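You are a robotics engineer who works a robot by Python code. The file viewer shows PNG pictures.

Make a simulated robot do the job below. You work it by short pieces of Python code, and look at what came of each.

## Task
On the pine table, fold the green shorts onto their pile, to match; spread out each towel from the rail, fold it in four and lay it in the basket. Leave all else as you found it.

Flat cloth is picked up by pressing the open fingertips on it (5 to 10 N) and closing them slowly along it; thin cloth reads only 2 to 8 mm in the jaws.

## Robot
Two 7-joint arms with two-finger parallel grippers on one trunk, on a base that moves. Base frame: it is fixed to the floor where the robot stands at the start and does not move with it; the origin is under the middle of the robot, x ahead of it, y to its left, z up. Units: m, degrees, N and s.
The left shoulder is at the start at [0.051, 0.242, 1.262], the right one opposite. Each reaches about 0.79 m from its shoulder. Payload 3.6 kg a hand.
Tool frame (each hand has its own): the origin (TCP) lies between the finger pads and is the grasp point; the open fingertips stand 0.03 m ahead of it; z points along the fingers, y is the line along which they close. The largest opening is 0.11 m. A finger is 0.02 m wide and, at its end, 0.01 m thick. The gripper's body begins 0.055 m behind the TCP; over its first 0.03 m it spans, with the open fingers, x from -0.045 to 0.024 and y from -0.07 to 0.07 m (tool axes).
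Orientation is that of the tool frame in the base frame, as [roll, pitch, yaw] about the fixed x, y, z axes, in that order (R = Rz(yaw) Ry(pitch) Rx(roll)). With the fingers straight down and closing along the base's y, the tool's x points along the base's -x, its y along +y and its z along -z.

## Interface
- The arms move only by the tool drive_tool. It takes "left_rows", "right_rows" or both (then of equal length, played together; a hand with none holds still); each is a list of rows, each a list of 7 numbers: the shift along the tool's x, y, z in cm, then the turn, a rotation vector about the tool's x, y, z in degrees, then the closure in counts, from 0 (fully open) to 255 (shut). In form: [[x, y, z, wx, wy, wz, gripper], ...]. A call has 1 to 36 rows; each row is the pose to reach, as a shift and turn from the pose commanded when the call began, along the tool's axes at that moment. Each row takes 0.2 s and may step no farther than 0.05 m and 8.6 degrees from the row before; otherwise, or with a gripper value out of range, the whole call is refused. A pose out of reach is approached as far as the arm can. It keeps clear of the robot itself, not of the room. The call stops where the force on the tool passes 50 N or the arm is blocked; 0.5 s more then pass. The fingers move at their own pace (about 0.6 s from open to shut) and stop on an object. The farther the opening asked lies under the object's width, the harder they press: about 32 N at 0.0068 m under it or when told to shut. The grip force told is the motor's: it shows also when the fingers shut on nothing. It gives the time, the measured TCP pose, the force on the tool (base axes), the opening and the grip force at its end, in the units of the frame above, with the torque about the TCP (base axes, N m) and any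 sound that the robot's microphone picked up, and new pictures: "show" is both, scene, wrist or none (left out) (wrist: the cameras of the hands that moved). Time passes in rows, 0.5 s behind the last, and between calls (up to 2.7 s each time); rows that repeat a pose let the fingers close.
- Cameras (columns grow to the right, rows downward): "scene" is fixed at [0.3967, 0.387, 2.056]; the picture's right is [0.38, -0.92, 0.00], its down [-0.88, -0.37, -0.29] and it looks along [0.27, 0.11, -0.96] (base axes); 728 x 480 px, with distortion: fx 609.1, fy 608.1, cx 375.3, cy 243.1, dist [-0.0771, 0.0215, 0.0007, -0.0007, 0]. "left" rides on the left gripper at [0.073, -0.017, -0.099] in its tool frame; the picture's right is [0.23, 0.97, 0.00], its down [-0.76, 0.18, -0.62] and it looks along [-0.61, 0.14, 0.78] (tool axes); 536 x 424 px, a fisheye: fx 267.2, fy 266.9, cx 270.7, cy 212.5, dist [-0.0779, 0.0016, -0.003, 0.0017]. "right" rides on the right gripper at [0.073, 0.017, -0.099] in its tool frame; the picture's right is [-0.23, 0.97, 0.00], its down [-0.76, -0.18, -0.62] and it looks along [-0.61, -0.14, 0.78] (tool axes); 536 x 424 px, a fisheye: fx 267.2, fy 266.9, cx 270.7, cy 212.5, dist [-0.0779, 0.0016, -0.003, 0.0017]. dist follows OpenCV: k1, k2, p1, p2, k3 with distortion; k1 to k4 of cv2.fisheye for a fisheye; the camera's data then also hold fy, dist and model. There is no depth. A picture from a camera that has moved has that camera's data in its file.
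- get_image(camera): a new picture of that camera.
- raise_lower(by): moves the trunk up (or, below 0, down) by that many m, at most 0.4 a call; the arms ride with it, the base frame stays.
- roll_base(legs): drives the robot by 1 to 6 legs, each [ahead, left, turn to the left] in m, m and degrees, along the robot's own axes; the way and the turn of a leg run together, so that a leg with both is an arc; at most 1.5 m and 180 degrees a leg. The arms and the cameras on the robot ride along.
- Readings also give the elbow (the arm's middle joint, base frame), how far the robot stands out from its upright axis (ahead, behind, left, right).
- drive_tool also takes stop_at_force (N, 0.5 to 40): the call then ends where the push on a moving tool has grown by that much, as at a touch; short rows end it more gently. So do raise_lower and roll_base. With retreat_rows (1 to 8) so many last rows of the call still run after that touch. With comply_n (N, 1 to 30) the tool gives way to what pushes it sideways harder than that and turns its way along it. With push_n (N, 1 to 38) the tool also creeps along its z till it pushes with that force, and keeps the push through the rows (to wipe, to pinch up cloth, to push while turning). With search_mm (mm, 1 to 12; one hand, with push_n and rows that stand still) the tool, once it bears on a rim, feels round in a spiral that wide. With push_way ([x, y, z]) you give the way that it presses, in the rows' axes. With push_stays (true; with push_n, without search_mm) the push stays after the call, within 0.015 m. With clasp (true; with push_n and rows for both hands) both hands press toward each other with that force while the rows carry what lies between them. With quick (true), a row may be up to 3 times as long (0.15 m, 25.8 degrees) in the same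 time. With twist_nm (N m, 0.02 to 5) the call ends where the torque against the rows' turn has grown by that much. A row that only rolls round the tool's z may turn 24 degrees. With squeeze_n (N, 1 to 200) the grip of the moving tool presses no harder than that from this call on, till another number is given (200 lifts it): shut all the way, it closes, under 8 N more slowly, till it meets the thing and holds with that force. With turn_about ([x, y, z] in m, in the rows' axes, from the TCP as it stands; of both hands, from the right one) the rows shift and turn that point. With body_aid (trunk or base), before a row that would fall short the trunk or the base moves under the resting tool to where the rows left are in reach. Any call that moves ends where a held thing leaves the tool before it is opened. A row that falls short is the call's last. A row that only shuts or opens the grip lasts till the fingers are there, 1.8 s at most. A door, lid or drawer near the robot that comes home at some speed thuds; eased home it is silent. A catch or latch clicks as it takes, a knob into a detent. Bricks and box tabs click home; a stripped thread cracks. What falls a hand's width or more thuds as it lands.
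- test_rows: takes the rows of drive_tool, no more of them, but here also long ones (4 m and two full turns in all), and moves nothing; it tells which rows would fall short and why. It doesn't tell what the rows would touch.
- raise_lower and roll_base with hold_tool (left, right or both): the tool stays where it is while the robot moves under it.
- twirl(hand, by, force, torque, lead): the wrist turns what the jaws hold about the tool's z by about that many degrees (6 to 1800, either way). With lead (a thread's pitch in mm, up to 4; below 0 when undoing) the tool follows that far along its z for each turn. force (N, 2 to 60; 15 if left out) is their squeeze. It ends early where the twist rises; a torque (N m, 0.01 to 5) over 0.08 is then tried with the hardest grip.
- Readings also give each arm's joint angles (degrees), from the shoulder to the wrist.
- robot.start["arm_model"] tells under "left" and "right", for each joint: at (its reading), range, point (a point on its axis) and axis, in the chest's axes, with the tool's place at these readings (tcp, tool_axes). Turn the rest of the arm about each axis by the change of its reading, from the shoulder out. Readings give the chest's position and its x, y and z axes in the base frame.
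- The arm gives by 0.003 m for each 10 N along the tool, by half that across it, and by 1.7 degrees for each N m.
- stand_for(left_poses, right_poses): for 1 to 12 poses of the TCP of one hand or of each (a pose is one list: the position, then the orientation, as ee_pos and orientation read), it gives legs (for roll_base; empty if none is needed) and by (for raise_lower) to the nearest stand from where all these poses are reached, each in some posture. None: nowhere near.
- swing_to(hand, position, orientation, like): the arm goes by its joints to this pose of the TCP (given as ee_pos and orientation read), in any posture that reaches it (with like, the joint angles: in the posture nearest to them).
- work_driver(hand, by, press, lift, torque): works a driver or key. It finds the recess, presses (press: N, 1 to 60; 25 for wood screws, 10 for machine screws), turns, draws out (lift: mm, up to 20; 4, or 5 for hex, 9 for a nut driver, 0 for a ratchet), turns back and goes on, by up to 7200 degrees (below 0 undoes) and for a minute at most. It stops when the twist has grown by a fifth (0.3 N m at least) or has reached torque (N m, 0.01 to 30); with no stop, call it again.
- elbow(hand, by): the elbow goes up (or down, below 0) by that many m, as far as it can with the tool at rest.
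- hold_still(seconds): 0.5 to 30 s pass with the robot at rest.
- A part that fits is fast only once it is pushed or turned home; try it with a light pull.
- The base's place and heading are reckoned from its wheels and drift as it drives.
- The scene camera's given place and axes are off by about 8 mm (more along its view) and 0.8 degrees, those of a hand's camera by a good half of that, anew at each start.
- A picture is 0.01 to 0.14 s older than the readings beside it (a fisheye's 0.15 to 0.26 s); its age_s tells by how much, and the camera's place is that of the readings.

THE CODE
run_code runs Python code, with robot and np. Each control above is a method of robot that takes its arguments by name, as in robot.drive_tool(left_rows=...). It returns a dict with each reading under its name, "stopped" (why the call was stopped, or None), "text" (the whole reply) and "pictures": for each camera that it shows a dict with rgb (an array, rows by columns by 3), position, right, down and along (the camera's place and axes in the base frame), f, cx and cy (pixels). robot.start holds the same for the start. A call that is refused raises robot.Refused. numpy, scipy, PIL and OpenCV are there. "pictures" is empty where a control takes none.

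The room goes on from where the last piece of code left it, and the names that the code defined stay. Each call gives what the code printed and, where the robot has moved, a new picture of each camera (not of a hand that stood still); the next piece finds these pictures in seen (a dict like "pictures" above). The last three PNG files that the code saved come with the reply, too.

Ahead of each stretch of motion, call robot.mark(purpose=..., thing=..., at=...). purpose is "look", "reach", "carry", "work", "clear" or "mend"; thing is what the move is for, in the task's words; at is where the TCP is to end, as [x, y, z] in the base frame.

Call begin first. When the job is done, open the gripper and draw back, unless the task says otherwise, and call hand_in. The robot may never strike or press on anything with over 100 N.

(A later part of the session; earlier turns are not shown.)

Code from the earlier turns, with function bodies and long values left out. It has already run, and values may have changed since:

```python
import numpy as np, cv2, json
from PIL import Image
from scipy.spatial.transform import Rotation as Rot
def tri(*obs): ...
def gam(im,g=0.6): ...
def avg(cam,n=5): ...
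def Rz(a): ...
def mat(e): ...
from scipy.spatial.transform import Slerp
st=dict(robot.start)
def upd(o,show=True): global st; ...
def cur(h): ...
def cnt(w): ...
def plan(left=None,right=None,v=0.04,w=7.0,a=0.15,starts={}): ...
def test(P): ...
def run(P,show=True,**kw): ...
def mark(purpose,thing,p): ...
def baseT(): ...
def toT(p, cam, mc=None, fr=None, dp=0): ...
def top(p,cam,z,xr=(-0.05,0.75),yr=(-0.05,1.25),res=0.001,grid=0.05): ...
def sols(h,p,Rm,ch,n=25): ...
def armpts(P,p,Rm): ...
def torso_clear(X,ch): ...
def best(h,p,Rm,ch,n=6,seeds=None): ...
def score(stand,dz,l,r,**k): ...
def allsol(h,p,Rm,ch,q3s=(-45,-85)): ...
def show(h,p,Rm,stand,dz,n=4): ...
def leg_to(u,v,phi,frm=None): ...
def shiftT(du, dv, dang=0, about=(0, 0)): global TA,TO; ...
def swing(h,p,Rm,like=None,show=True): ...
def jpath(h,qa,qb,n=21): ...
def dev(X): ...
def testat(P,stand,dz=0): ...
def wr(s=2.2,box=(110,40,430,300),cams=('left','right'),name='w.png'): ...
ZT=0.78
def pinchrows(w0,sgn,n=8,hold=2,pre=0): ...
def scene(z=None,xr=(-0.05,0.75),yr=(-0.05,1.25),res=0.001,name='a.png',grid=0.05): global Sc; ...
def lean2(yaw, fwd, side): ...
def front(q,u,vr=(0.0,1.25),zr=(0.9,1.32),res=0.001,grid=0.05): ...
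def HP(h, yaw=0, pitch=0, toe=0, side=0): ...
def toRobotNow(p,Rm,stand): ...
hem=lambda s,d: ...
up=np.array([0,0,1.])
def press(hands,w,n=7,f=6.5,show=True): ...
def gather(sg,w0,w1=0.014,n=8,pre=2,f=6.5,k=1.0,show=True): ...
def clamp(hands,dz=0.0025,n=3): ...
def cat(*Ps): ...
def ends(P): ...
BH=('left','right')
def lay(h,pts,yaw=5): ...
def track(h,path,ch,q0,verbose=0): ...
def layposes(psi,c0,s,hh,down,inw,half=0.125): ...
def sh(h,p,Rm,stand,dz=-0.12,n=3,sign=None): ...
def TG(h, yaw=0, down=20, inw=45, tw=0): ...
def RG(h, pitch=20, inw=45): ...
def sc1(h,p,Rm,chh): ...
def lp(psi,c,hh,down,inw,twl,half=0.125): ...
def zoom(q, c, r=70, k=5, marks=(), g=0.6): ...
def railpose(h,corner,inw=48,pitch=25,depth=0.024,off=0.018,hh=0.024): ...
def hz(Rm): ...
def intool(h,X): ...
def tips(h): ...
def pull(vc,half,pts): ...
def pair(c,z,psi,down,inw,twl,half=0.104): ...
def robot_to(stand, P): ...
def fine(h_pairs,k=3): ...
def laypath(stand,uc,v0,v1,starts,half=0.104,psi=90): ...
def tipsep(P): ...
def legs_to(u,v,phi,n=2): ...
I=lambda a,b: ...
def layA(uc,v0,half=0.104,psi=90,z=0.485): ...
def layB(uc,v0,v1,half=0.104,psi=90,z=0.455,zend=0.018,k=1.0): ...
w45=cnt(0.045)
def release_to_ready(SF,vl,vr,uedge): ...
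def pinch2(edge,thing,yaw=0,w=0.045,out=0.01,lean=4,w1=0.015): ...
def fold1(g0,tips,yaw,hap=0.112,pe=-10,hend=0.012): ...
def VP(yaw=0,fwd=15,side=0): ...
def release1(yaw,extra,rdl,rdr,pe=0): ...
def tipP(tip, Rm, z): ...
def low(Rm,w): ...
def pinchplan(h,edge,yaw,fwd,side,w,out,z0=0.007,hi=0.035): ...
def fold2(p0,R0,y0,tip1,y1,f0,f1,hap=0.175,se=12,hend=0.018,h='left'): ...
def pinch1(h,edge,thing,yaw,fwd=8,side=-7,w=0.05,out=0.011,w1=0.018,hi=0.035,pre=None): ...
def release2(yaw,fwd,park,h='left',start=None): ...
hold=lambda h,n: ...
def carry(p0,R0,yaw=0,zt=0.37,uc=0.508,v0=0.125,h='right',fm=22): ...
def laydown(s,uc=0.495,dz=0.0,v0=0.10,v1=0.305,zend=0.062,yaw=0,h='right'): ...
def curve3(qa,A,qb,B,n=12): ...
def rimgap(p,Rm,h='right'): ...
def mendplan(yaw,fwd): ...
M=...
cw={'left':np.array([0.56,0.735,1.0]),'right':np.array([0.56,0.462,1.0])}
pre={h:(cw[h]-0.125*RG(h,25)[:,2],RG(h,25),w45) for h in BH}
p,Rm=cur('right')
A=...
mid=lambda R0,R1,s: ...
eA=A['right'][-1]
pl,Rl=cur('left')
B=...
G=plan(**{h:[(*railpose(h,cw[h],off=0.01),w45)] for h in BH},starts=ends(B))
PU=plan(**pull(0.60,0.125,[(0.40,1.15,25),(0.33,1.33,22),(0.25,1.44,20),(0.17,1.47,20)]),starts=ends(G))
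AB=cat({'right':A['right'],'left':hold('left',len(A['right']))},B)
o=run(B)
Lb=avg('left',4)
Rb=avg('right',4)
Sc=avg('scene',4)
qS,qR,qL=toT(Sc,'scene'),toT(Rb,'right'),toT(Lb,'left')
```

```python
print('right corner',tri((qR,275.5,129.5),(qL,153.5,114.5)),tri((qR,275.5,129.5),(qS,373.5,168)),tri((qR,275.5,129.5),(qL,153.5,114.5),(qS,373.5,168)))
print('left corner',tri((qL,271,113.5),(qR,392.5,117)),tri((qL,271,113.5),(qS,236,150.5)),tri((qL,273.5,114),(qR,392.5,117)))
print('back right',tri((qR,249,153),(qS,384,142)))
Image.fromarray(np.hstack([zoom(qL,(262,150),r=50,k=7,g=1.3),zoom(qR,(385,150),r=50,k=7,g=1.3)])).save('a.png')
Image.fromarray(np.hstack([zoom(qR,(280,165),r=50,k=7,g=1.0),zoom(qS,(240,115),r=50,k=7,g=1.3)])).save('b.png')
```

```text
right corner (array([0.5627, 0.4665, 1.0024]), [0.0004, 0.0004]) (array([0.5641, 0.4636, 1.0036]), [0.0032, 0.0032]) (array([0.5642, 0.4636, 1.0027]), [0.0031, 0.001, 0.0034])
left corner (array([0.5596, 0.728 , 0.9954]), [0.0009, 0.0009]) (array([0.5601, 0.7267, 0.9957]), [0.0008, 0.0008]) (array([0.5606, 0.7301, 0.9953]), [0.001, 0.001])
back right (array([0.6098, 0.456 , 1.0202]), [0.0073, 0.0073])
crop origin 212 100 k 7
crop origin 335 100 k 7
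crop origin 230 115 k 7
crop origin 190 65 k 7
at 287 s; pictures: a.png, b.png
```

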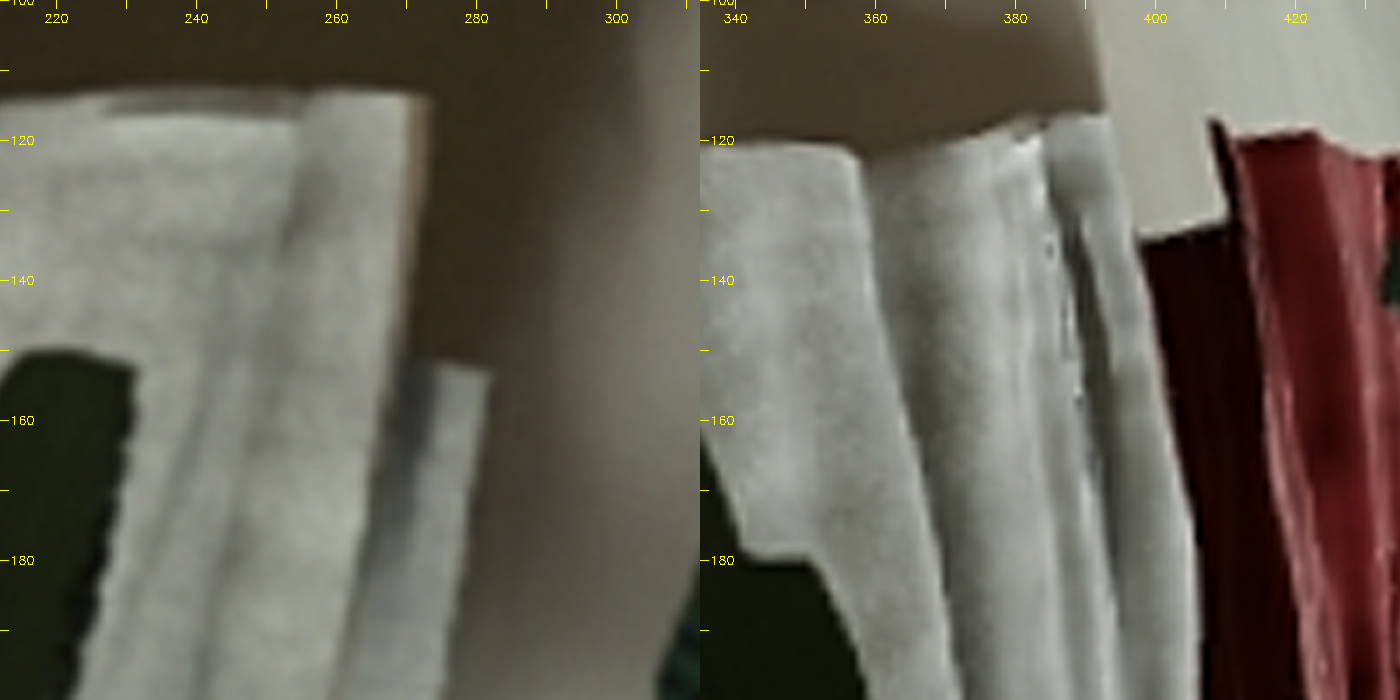

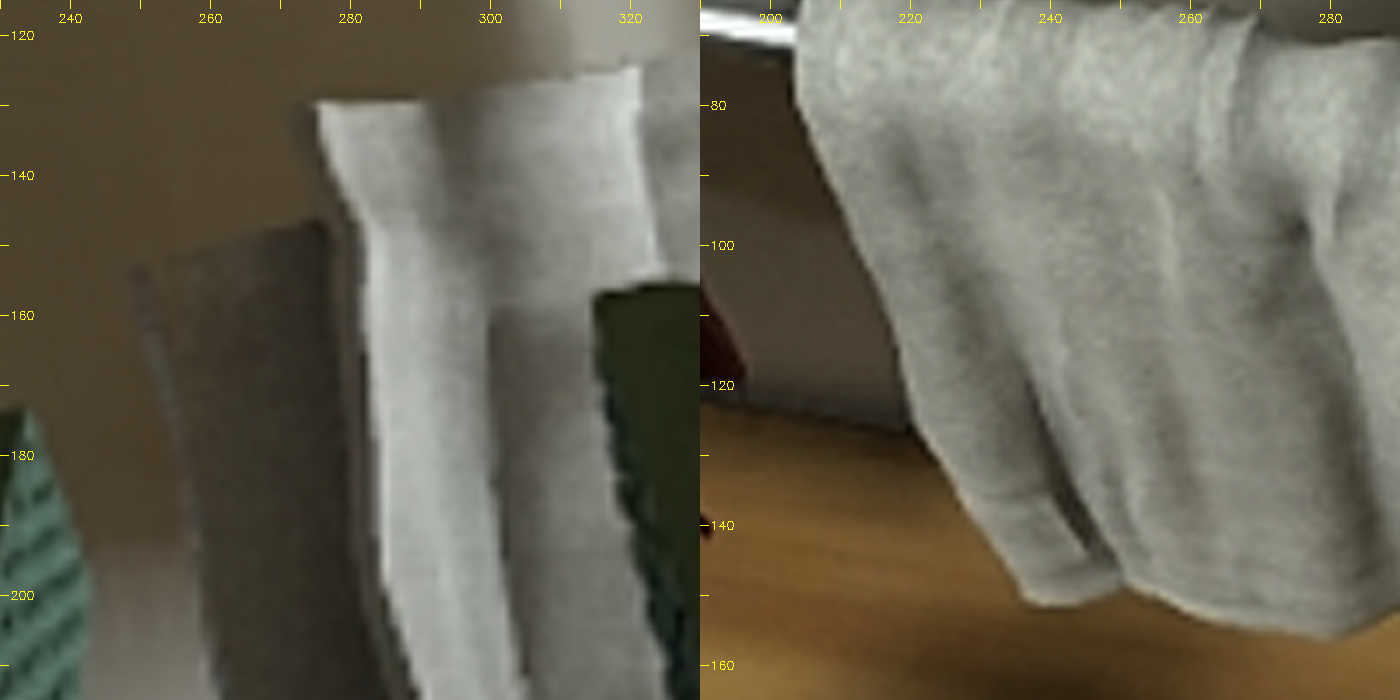

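```python
cw={'left':np.array([0.5602,0.729,0.9955]),'right':np.array([0.5635,0.4675,1.0024])}
gp={h:railpose(h,cw[h],off=0.010) for h in BH}
G=plan(**{h:[(gp[h][0]-0.05*gp[h][1][:,2],gp[h][1],w45),(*gp[h],w45)] for h in BH},v=0.022); o=test(G)
if 'every' in o['text']:
    mark('reach','white towel',gp['right'][0]); o=run(G); wr()
```

```text
7 rows; every row is in reach
t 289.8 stopped: None
  left T [0.549  0.7255 1.0227] z [ 0.61 -0.67 -0.42] y [0.74 0.67 0.  ] F [-0.1, -0.1, 0.1] w 0.0455 gf 0.1 q [86.1, 8.1, -47.7, 29.4, 117.1, -59.2, -43.7] elb [0.15 0.89 1.08]
  right T [0.5524 0.4699 1.0279] z [ 0.61  0.67 -0.42] y [-0.74  0.67 -0.  ] F [0.5, -0.4, -0.2] w 0.0452 gf 0.0 q [75.3, 31.0, -47.2, 68.5, 91.2, -52.9, -7.7] elb [0.2  0.24 1.04]
  extra {"left joints allow a turn about the tool's z of": [140.0, -220.0], "right joints allow a turn about the tool's z of": [180.0, -160.0], 'stops so far': '1, the hardest at 57 N'}
at 290 s; pictures: scene, right, left, w.png
```

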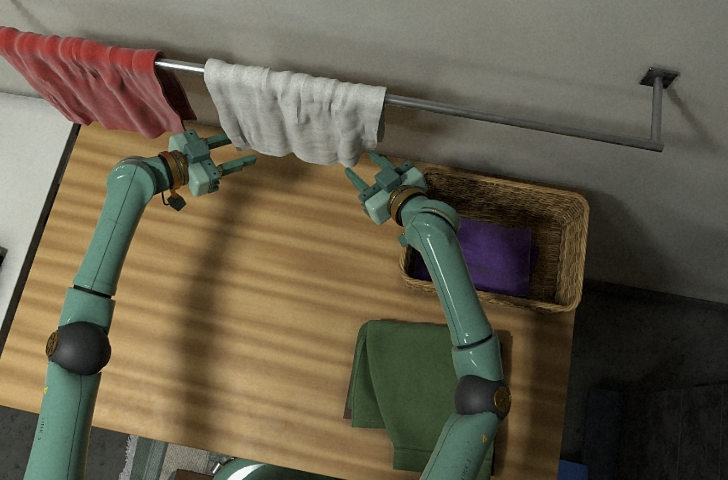

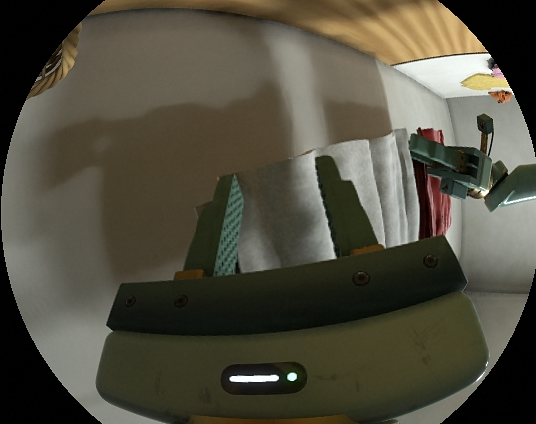

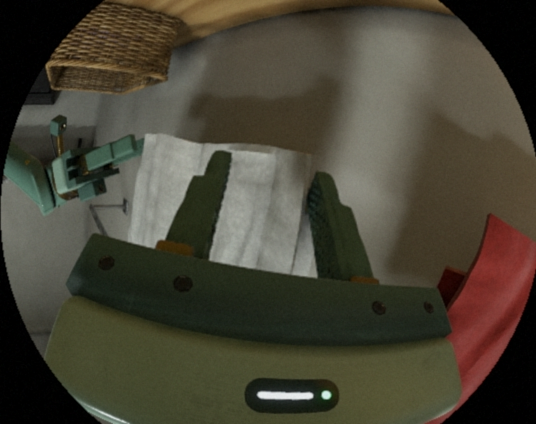

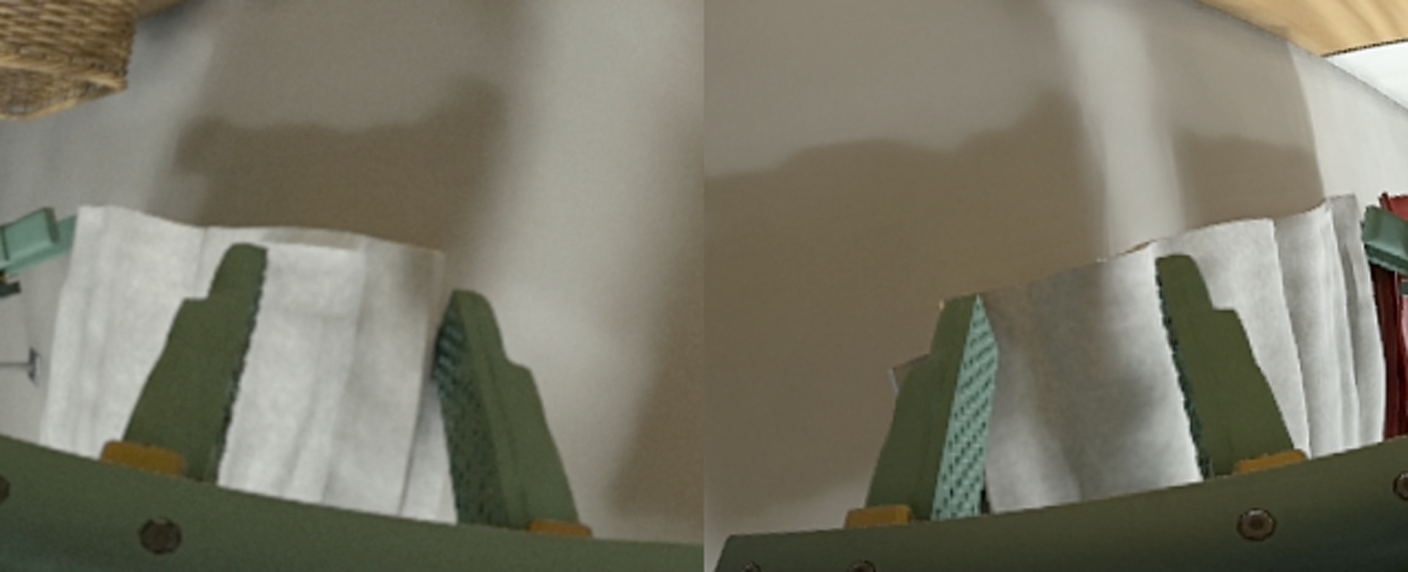

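```python
Lb=avg('left',4); Rb=avg('right',4); Sc=avg('scene',4); qS,qR,qL=toT(Sc,'scene'),toT(Rb,'right'),toT(Lb,'left')
def fingers(h,w=0.045):
    p,Rm=cur(h); return [p+Rm@[x,s*w/2,0.03] for s in(-1,1) for x in(-0.01,0.01)]
Image.fromarray(np.vstack([np.hstack([zoom(q,cw[h],r=r,k=k,g=0.9,marks=[cw[h],cw[h]+0.024*up]+fingers(h)) for q,r,k in((qL,60 if h=='left' else 30,4 if h=='left' else 8),(qR,60 if h=='right' else 30,4 if h=='right' else 8),(qS,30,8))]) for h in BH])).save('a.png')
```

```text
crop origin 249 90 k 4
crop origin 376 98 k 8
crop origin 205 120 k 8
crop origin 109 101 k 8
crop origin 183 104 k 4
crop origin 340 139 k 8
at 290 s; pictures: a.png
```

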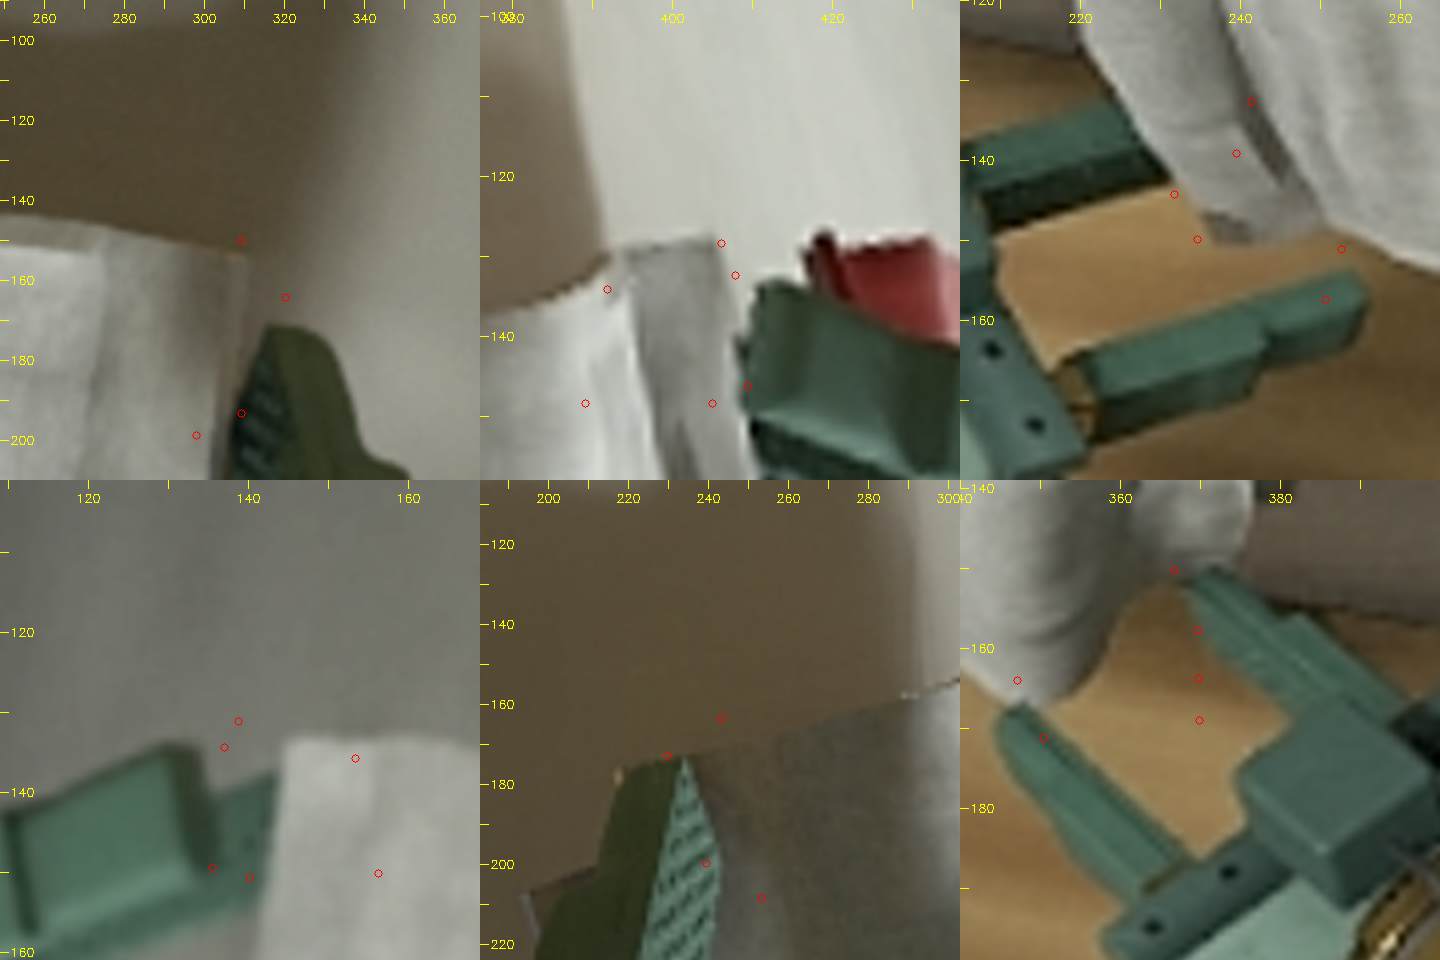

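```python
p,Rm=cur('right'); far=-Rm[:,1]; w54=cnt(0.054)
M=plan(right=[(p-0.03*Rm[:,2]+0.001*far,Rm,w45),(p-0.042*Rm[:,2]+0.006*far,Rm,w54)],v=0.016)
mark('mend','white towel',M['right'][-1][0]); o=run(M)
Lb=avg('left',4); Rb=avg('right',4); Sc=avg('scene',4); qS,qR,qL=toT(Sc,'scene'),toT(Rb,'right'),toT(Lb,'left')
h='right'; p,Rm=cur(h)
fut=[p+Rm@[x,-0.027,z] for z in(0.03,0.05,0.07) for x in(-0.01,0.01)]
Image.fromarray(np.hstack([zoom(q,cw[h],r=r,k=k,g=0.8,marks=[cw[h],cw[h]+0.024*up]+fut) for q,r,k in((qL,30,8),(qR,60,4),(qS,30,8))])).save('a.png')
```

```text
t 291.6 stopped: None
  left T [0.549  0.7256 1.0228] z [ 0.61 -0.67 -0.42] y [0.74 0.67 0.  ] F [0.2, -0.1, -0.4] w 0.0455 gf 0.0 q [86.1, 8.1, -47.7, 29.4, 117.1, -59.1, -43.7] elb [0.15 0.89 1.08]
  right T [0.5318 0.4371 1.0456] z [ 0.6   0.68 -0.42] y [-0.75  0.67  0.  ] F [0.1, -0.6, -0.4] w 0.0535 gf 0.1 q [74.0, 37.8, -45.8, 76.5, 94.1, -55.7, -4.3] elb [0.18 0.21 1.04]
  extra {"right joints allow a turn about the tool's z of": [180.0, -160.0], 'stops so far': '1, the hardest at 57 N'}
crop origin 109 101 k 8
crop origin 199 72 k 4
crop origin 340 139 k 8
at 294 s; pictures: scene, right, a.png
```

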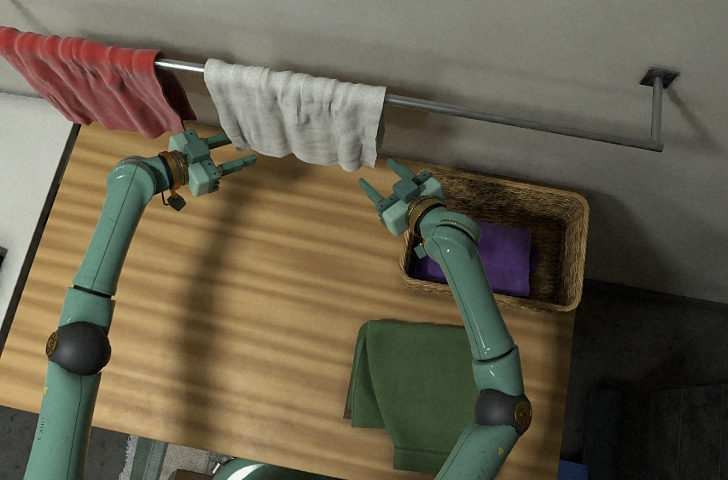

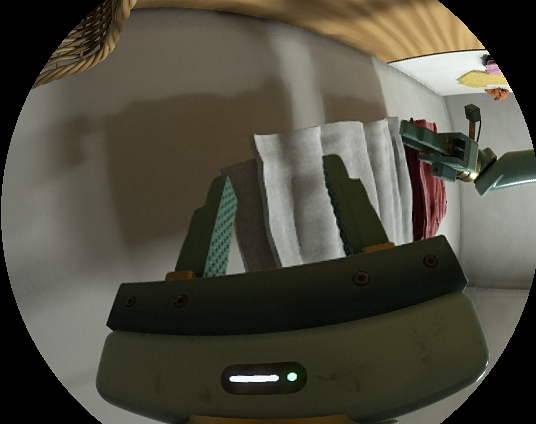

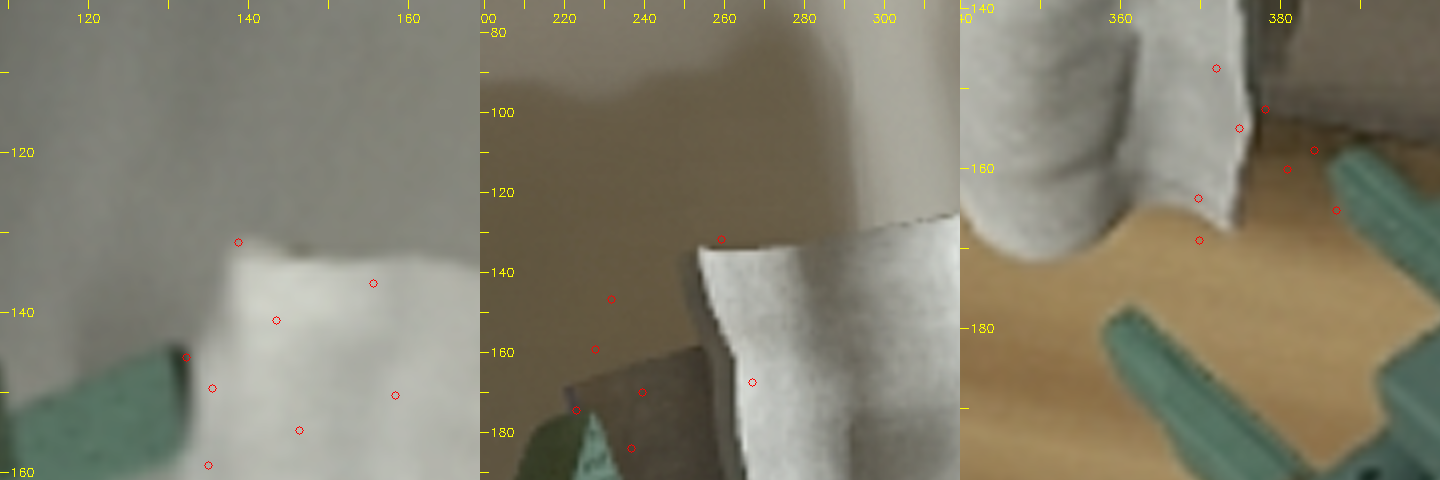

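```python
p,Rm=cur('right')
print(tri((qR,254,134),(qS,373.5,167.5)),tri((qR,254,134),(qL,138,130.5)))
for X,e in curve3(qR,[(251,136),(253,148),(256.5,160),(257.5,175),(259,190)],qS,[(374.5,168),(375.5,162),(377.5,155),(377.5,148),(377,140),(378,130)],n=6): print(X,e,(Rm.T@(X-p)).round(4))
for X,e in curve3(qR,[(254,134),(257,147),(262.5,160),(263.5,175),(265,190)],qL,[(138,130),(137.5,138),(135,144),(133,152),(132,160),(131,170)],n=6): print(X,e,(Rm.T@(X-p)).round(4))
```

```text
(array([0.5662, 0.4628, 1.0034]), [0.0018, 0.0018]) (array([0.5636, 0.4629, 1.0024]), [0.0008, 0.0008])
[0.5656 0.4603 1.0043] 0.0012 [ 0.0206 -0.0098  0.0535]
[0.5635 0.4592 1.0106] 0.0004 [ 0.0158 -0.0089  0.0488]
[0.5616 0.4584 1.0168] 0.0 [ 0.011  -0.008   0.0445]
[0.5616 0.4579 1.0237] 0.0 [ 0.0049 -0.0084  0.0413]
[0.5625 0.4573 1.0311] 0.0001 [-0.0019 -0.0094  0.0383]
[0.5632 0.4568 1.0387] 0.0001 [-0.0088 -0.0102  0.0352]
[0.5637 0.463  1.0031] 0.0001 [ 0.0214 -0.0066  0.0547]
[0.5645 0.4637 1.0101] 0.0 [ 0.0146 -0.0067  0.0527]
[0.5631 0.4638 1.0173] 0.0 [ 0.0084 -0.0056  0.0489]
[0.5622 0.4632 1.0246] 0.0 [ 0.0022 -0.0053  0.0449]
[0.5622 0.4617 1.0321] 0.0001 [-0.0041 -0.0062  0.0407]
[0.5626 0.4609 1.0397] 0.0001 [-0.0108 -0.007   0.0372]
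at 294 s; pictures: none, as the robot has not moved
```

```python
p,Rm=cur('right')
M=plan(right=[(p+0.008*Rm[:,2]-0.003*Rm[:,1],Rm,w54),(p+0.04*Rm[:,2]-0.003*Rm[:,1],Rm,w54)],v=0.012)
mark('reach','white towel',M['right'][-1][0]); o=run(M); wr()
```

```text
t 294.7 stopped: None
  left T [0.5493 0.7257 1.0228] z [ 0.61 -0.67 -0.42] y [0.74 0.67 0.  ] F [0.1, 0.1, -0.2] w 0.0455 gf 0.0 q [86.1, 8.1, -47.8, 29.5, 117.0, -59.1, -43.6] elb [0.15 0.89 1.08]
  right T [0.5579 0.4628 1.0286] z [ 0.6   0.68 -0.42] y [-0.75  0.67  0.  ] F [0.3, -0.3, -0.3] w 0.0535 gf 0.1 q [75.6, 30.7, -46.2, 66.3, 93.3, -53.7, -10.3] elb [0.2  0.24 1.04]
  extra {"right joints allow a turn about the tool's z of": [220.0, -160.0], 'stops so far': '1, the hardest at 57 N'}
at 295 s; pictures: scene, right, w.png
```

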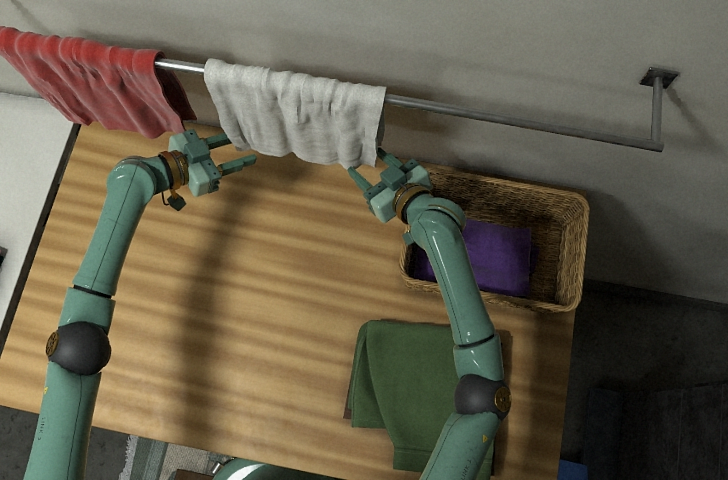

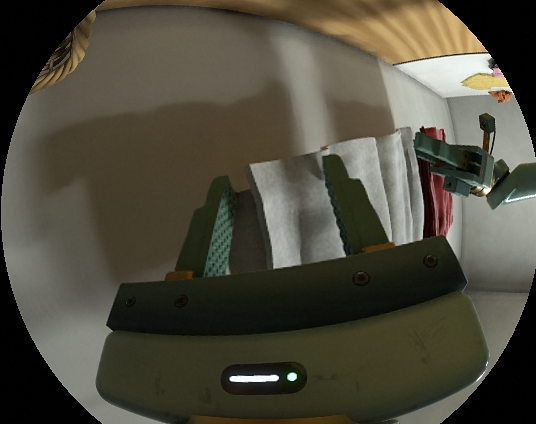

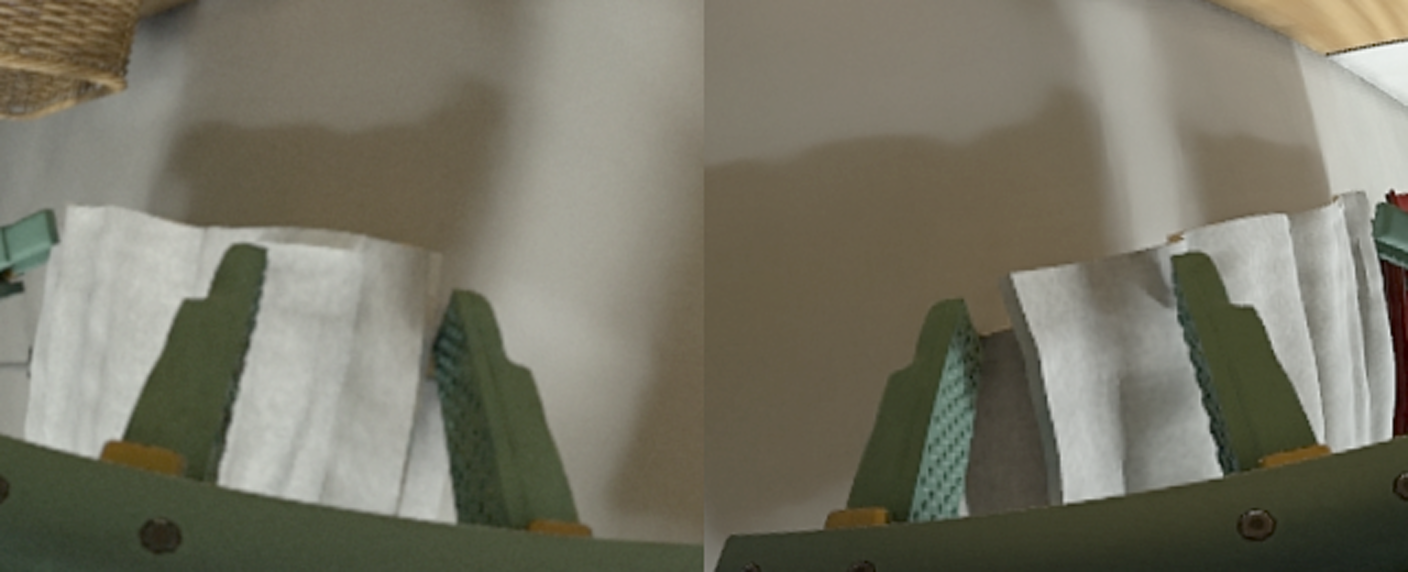

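```python
mark('reach','white towel',cur('right')[0])
o=run({h:[(cur(h)[0]+0.003*cur(h)[1][:,2],cur(h)[1],255)]*3 for h in BH}); wr()
```

```text
t 295.7 stopped: None
  left T [0.5499 0.7227 1.0206] z [ 0.61 -0.67 -0.42] y [0.74 0.67 0.  ] F [0.1, -0.2, 0.2] w 0.003 gf 31.7 q [86.3, 7.3, -47.6, 28.3, 116.9, -59.0, -44.2] elb [0.16 0.89 1.08]
  right T [0.5601 0.4647 1.0275] z [ 0.6   0.67 -0.43] y [-0.75  0.67  0.  ] F [0.0, -0.4, -0.8] w 0.003 gf 31.8 q [75.9, 30.0, -46.3, 65.2, 93.4, -53.9, -10.8] elb [0.2  0.25 1.04]
  extra {'left_mean force': [0.09, 0.09, 0.24], 'right_mean force': [-0.07, -0.41, -0.57], "left joints allow a turn about the tool's z of": [140.0, -220.0], "right joints allow a turn about the tool's z of": [220.0, -160.0], 'stops so far': '1, the hardest at 57 N'}
at 296 s; pictures: scene, right, left, w.png
```

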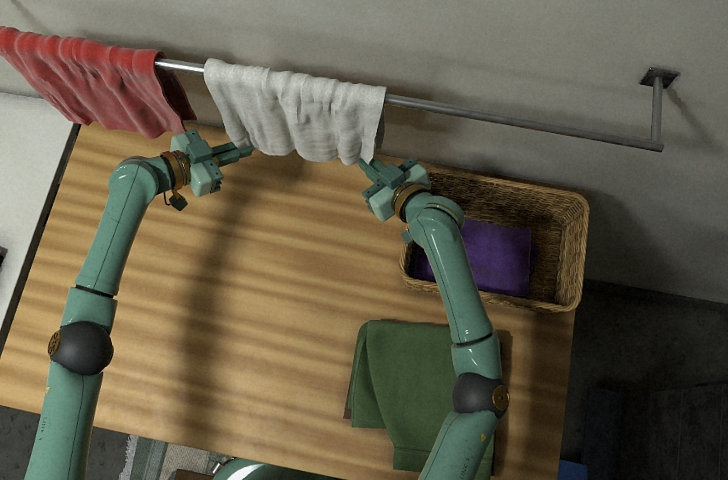

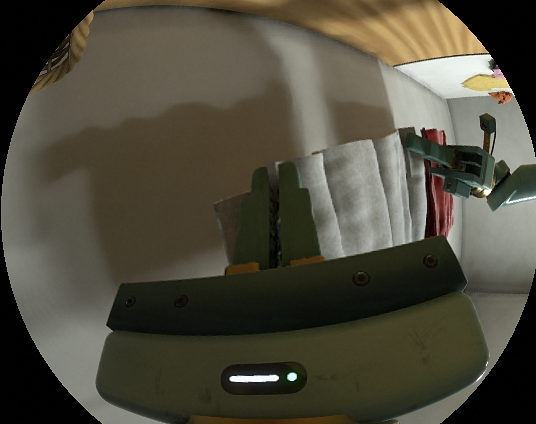

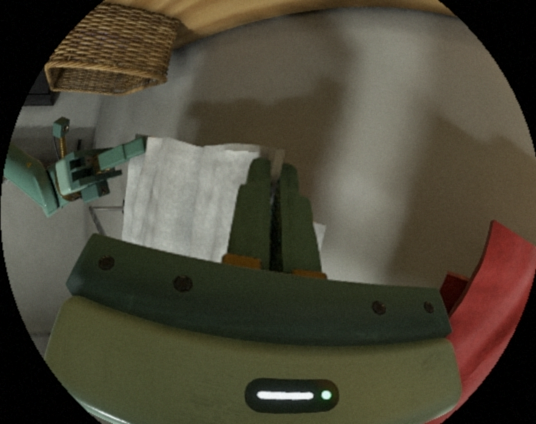

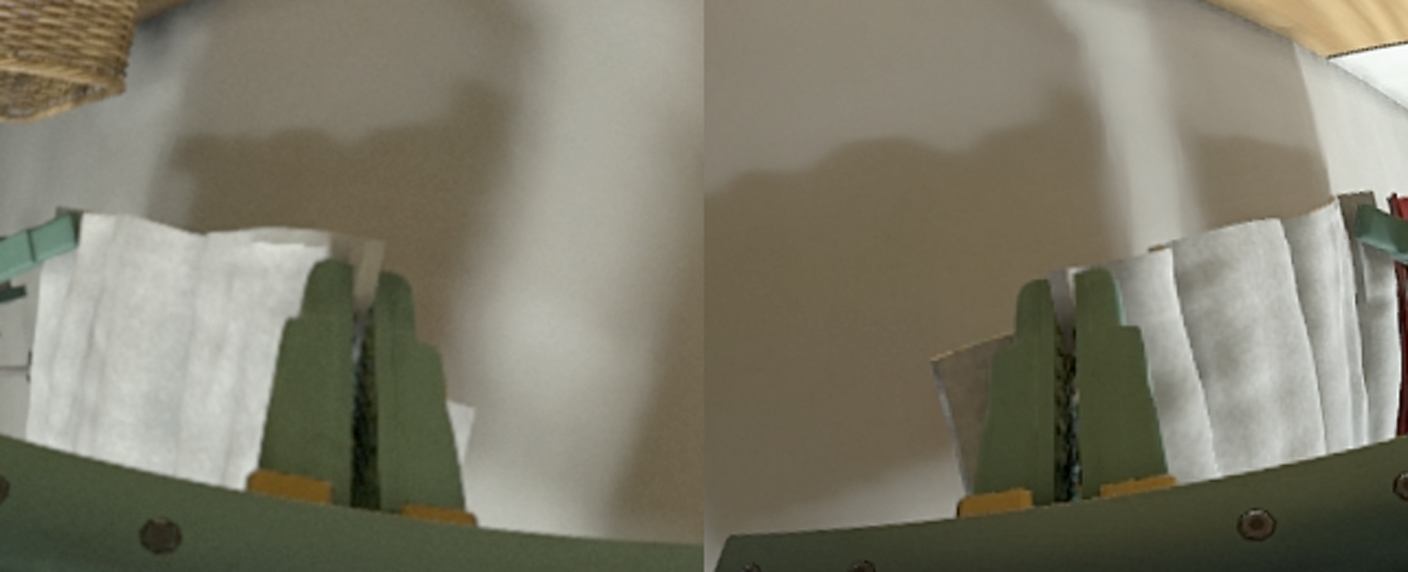

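```python
PU=plan(**pull(0.60,0.137,[(0.44,1.10,25),(0.34,1.28,22),(0.25,1.39,20),(0.15,1.43,20)]),v=0.036); o=test(PU)
if 'every' in o['text']:
    mark('carry','white towel',PU['right'][-1][0]); o=run(PU)
```

```text
20 rows; every row is in reach
t 301.2 stopped: None
  left T [0.1524 0.743  1.4317] z [ 0.62 -0.7  -0.34] y [0.75 0.66 0.  ] F [-0.2, 0.2, -0.3] w 0.003 gf 31.8 q [131.0, 54.4, -52.0, 107.4, 138.5, -82.7, 43.9] elb [-0.02  1.09  1.25]
  right T [0.149  0.462  1.4299] z [ 0.63  0.7  -0.34] y [-0.74  0.67  0.  ] F [0.5, 0.1, -0.6] w 0.003 gf 32.3 q [139.8, 45.7, -49.6, 114.4, 131.2, -101.2, 78.2] elb [0.12 0.16 1.3 ]
  extra {"left joints allow a turn about the tool's z of": [270.0, -140.0], "right joints allow a turn about the tool's z of": [110.0, -290.0], 'stops so far': '1, the hardest at 57 N'}
at 302 s; pictures: scene, right, left
```

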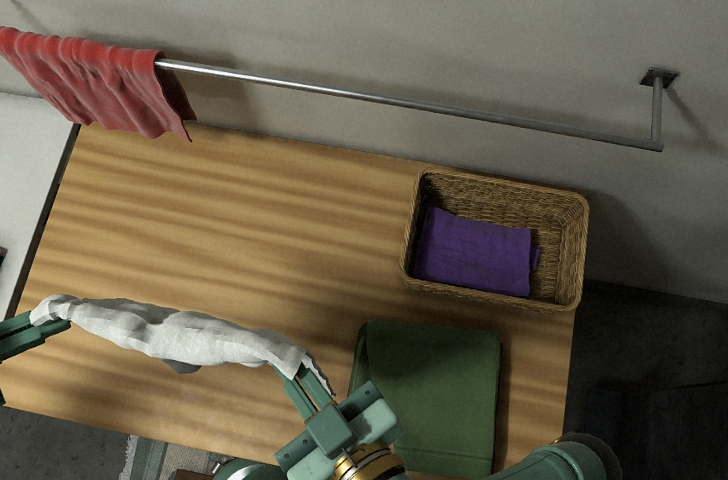

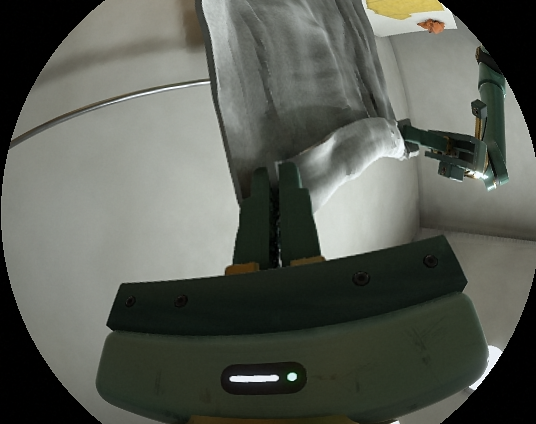

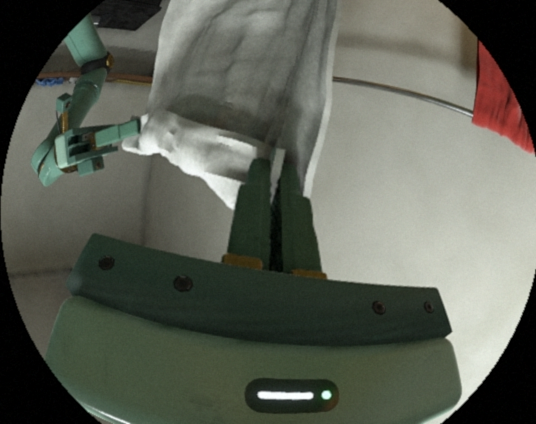

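```python
old=Sc; Sc=avg('scene',4)
crop=lambda p:cv2.resize(gam(p['rgb'],0.6)[300:480,320:540],None,fx=3.2,fy=3.2,interpolation=cv2.INTER_CUBIC)
Image.fromarray(np.hstack([crop(old),crop(Sc)])).save('a.png')
```

```text
at 306 s; pictures: a.png
```

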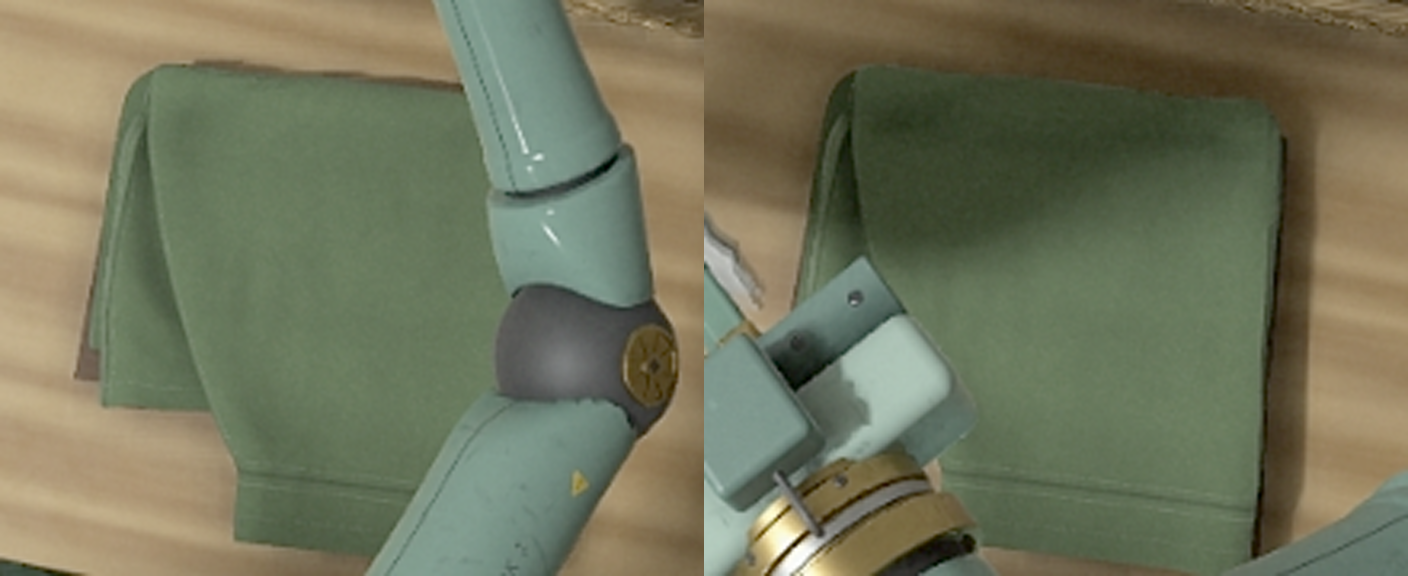

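```python
def atstand(stand):
    u0,v0,h0=baseT(); M=Rz(stand[2]-h0)
    return {h:(M@(cur(h)[0]-[u0,v0,0])+[stand[0],stand[1],0],M@cur(h)[1],255) for h in BH}
def layplan(S,ph,uc,v0,v1,half,z=0.515,L=0.47,psi=90,zend=0.018):
    c0=(S['left'][0]+S['right'][0])/2; m=np.array([uc,v0])*0.55+c0[:2]*0.45
    A=plan(**fine([pair(m,max(0.5*(c0[2]+ZT+z)+0.01,ZT+z),ph+0.55*(psi-ph),25,I(42,25),-6,half),pair((uc,v0),ZT+z,psi,33,I(35,5),-15,half)]),v=0.033,starts=S)
    D=v0-v1; pts=((0.035,L+0.005,37,-16),(0.25,0.80*L,52,-20),(0.5,0.56*L,68,-27),(0.75,0.31*L,85,-34),(1,zend,100,-40))
    B=plan(**fine([pair((uc,v0-D*s),ZT+zz,psi,dn,I(35-10*s,5+5*s),tw,half) for s,zz,dn,tw in pts]),v=0.03,starts=ends(A))
    return A,B
half=0.119
for stand in ((-0.212,0.55,55),(-0.212,0.51,55),(-0.212,0.48,55),(-0.212,0.51,48)):
  for uc in (0.255,0.28):
    S=atstand(stand); A,B=layplan(S,stand[2],uc,1.045,0.535,half)
    print(stand,uc,len(A['left']),len(B['left']),testat(cat(A,B),stand)[:330])
```

```text
(-0.212, 0.55, 55) 0.255 15 27 left hand would fall short: row 34, 35, 36 (row 34: joint 2 at its end (1 is at the shoulder); short by 0.017 m and 2.0 degrees; no clear posture reaches the last pose from here; it does with the base -0.071 m ahead and -0.071 to the left; it does with the tool turned by [-14.0, -4.0, 3.0] degrees about the base axes; with body_
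(-0.212, 0.55, 55) 0.28 16 27 left hand would fall short: row 33, 34, 35, 36 (row 33: joint 2 at its end (1 is at the shoulder); short by 0.013 m and 1.0 degrees; no clear posture reaches the last pose from here; it does with the base -0.071 m ahead and -0.071 to the left; it does with the tool turned by [-14.0, -4.0, 3.0] degrees about the base axes; with b
(-0.212, 0.51, 55) 0.255 16 27 right hand would fall short: row 13, 14, 15 (row 13: the arm is stretched; short by 0.007 m and 0.0 degrees; another posture of the arm reaches the last pose; with body_aid the robot looks for a place from which the rows are in reach)
(-0.212, 0.51, 55) 0.28 17 27 left hand would fall short: row 36 (row 36: joint 2 at its end (1 is at the shoulder); short by 0.006 m and 1.0 degrees; the last pose is in reach with the trunk moved by 0.05 m; with body_aid the robot looks for a place from which the rows are in reach)
right hand would fall short: row 12, 13, 14, 15, 16 (row 12: the arm is str
(-0.212, 0.48, 55) 0.255 17 27 right hand would fall short: row 12, 13, 14, 15, 16, 17 (row 12: the arm is stretched; short by 0.018 m and 1.0 degrees; another posture of the arm reaches the last pose; with body_aid the robot looks for a place from which the rows are in reach)
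(-0.212, 0.48, 55) 0.28 18 27 right hand would fall short: row 12, 13, 14, 15, 16, 17, 18, 19 (row 12: the arm is stretched; short by 0.011 m and 1.0 degrees; another posture of the arm reaches the last pose; with body_aid the robot looks for a place from which the rows are in reach)
(-0.212, 0.51, 48) 0.255 17 27 right hand would fall short: row 12, 13, 14, 15, 16, 17 (row 12: the arm is stretched; short by 0.025 m and 1.0 degrees; another posture of the arm reaches the last pose; with body_aid the robot looks for a place from which the rows are in reach)
(-0.212, 0.51, 48) 0.28 17 27 right hand would fall short: row 12, 13, 14, 15, 16, 17, 18 (row 12: the arm is stretched; short by 0.044 m and 3.0 degrees; another posture of the arm reaches the last pose; with body_aid the robot looks for a place from which the rows are in reach)
at 306 s; pictures: scene
```

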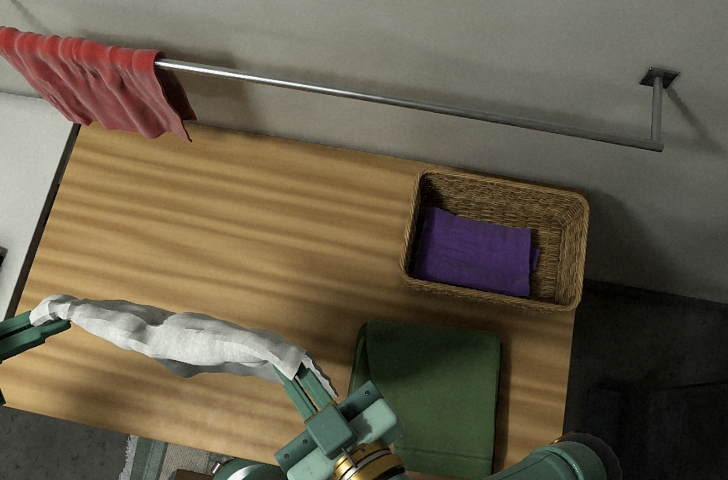

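```python
for stand in ((-0.212,0.51,55),(-0.212,0.52,58),(-0.212,0.51,60)):
  for uc,v0,v1 in ((0.255,1.03,0.535),(0.265,1.035,0.535),(0.275,1.04,0.535)):
    S=atstand(stand); A,B=layplan(S,stand[2],uc,v0,v1,half)
    t=testat(cat(A,B),stand); print(stand,uc,v0,v1,' | '.join(x[:130] for x in t.split('\n')))
print({k:v for k,v in st.items() if 'stand' in k or 'out' in k or 'chest' in k})
```

```text
(-0.212, 0.51, 55) 0.255 1.03 0.535 every row is in reach
(-0.212, 0.51, 55) 0.265 1.035 0.535 right hand would fall short: row 13, 14, 15 (row 13: the arm is stretched; short by 0.006 m and 0.0 degrees; another posture of th
(-0.212, 0.51, 55) 0.275 1.04 0.535 right hand would fall short: row 13, 14, 15, 16 (row 13: the arm is stretched; short by 0.019 m and 1.0 degrees; another posture o
(-0.212, 0.52, 58) 0.255 1.03 0.535 left hand would fall short: row 35, 36 (row 35: joint 2 at its end (1 is at the shoulder); short by 0.011 m and 1.0 degrees; the l
(-0.212, 0.52, 58) 0.265 1.035 0.535 left hand would fall short: row 34, 35, 36 (row 34: joint 2 at its end (1 is at the shoulder); short by 0.018 m and 2.0 degrees; n
(-0.212, 0.52, 58) 0.275 1.04 0.535 left hand would fall short: row 34, 35, 36 (row 34: joint 2 at its end (1 is at the shoulder); short by 0.036 m and 3.0 degrees; n
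(-0.212, 0.51, 60) 0.255 1.03 0.535 left hand would fall short: row 34, 35, 36 (row 34: joint 2 at its end (1 is at the shoulder); short by 0.008 m and 1.0 degrees; n
(-0.212, 0.51, 60) 0.265 1.035 0.535 left hand would fall short: row 34, 35, 36 (row 34: joint 2 at its end (1 is at the shoulder); short by 0.028 m and 3.0 degrees; n
(-0.212, 0.51, 60) 0.275 1.04 0.535 left hand would fall short: row 34, 35, 36 (row 34: joint 2 at its end (1 is at the shoulder); short by 0.044 m and 4.0 degrees; n
{'stands out': [0.4, 0.33, 0.53, 0.56], 'chest position': [0.1087, 0.5002, 1.1488], 'chest axes': [[0.9276, 0.3285, -0.1778], [-0.3294, 0.9439, 0.0252], [0.1761, 0.0352, 0.9837]], "left joints allow a turn about the tool's z of": [270.0, -140.0], "right joints allow a turn about the tool's z of": [110.0, -290.0]}
at 306 s; pictures: scene
```

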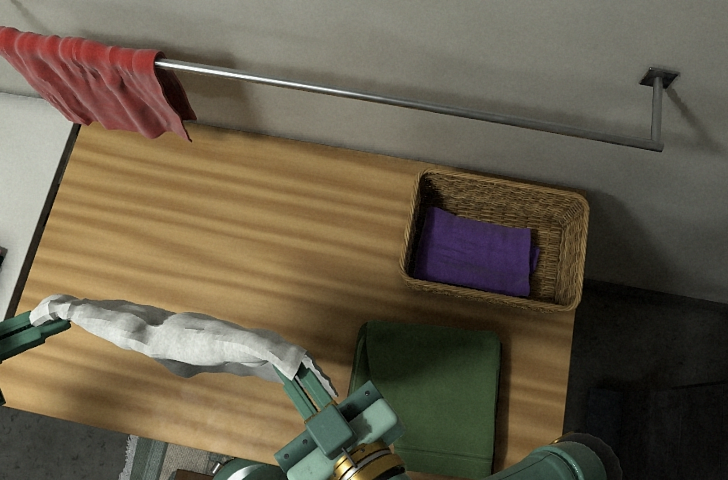

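```python
SL=(-0.212,0.51,55)
mark('carry','white towel',np.array([0.374,1.01,ZT+0.53]))
o=upd(robot.roll_base(legs=legs_to(*SL))); print(baseT())
S={h:(*cur(h),255) for h in BH}
A,B=layplan(S,baseT()[2],0.255,1.03,0.535,half,z=0.52); o=test(cat(A,B))
if 'every' in o['text'] :
    o=run(A)
    Lb=avg('left',3); Rb=avg('right',3); Sc=avg('scene',3); qS,qR,qL=toT(Sc,'scene'),toT(Rb,'right'),toT(Lb,'left')
```

```text
t 309.7 stopped: None
  left T [-0.0881  0.8809  1.4321] z [ 0.94 -0.03 -0.34] y [ 0.03  1.   -0.  ] F [0.2, 0.1, -0.3] w 0.0026 gf 31.8 q [131.9, 55.4, -51.5, 108.6, 139.4, -82.9, 45.1] elb [-0.46  0.99  1.25]
  right T [0.1146 0.6868 1.4296] z [-0.08  0.94 -0.34] y [-1.   -0.08  0.  ] F [0.4, -0.2, -0.8] w 0.003 gf 32.4 q [141.6, 45.6, -49.8, 115.1, 132.0, -101.7, 79.8] elb [0.31 0.46 1.3 ]
  extra {'stops so far': '1, the hardest at 57 N'}
(np.float64(-0.2069870220989863), np.float64(0.5109557162047409), np.float64(54.3100489852083))
43 rows; every row is in reach
t 315.0 stopped: None
  left T [0.1114 1.0137 1.3126] z [ 0.73  0.52 -0.44] y [-0.67  0.67 -0.31] F [0.1, -0.1, -0.3] w 0.0026 gf 31.6 q [129.9, 29.9, -81.7, 95.5, 91.1, -80.3, 98.9] elb [-0.32  1.    1.28]
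  right T [0.3733 1.0026 1.3157] z [-0.08  0.84 -0.53] y [-1.   -0.07  0.04] F [-0.2, 0.1, -0.8] w 0.003 gf 32.2 q [124.4, 5.7, -47.5, 12.3, 106.3, -87.5, -4.5] elb [0.21 0.66 1.28]
  extra {"left joints allow a turn about the tool's z of": [270.0, -70.0], "right joints allow a turn about the tool's z of": [0.0, 0.0], 'stops so far': '1, the hardest at 57 N'}
at 316 s; pictures: scene, right, left
```

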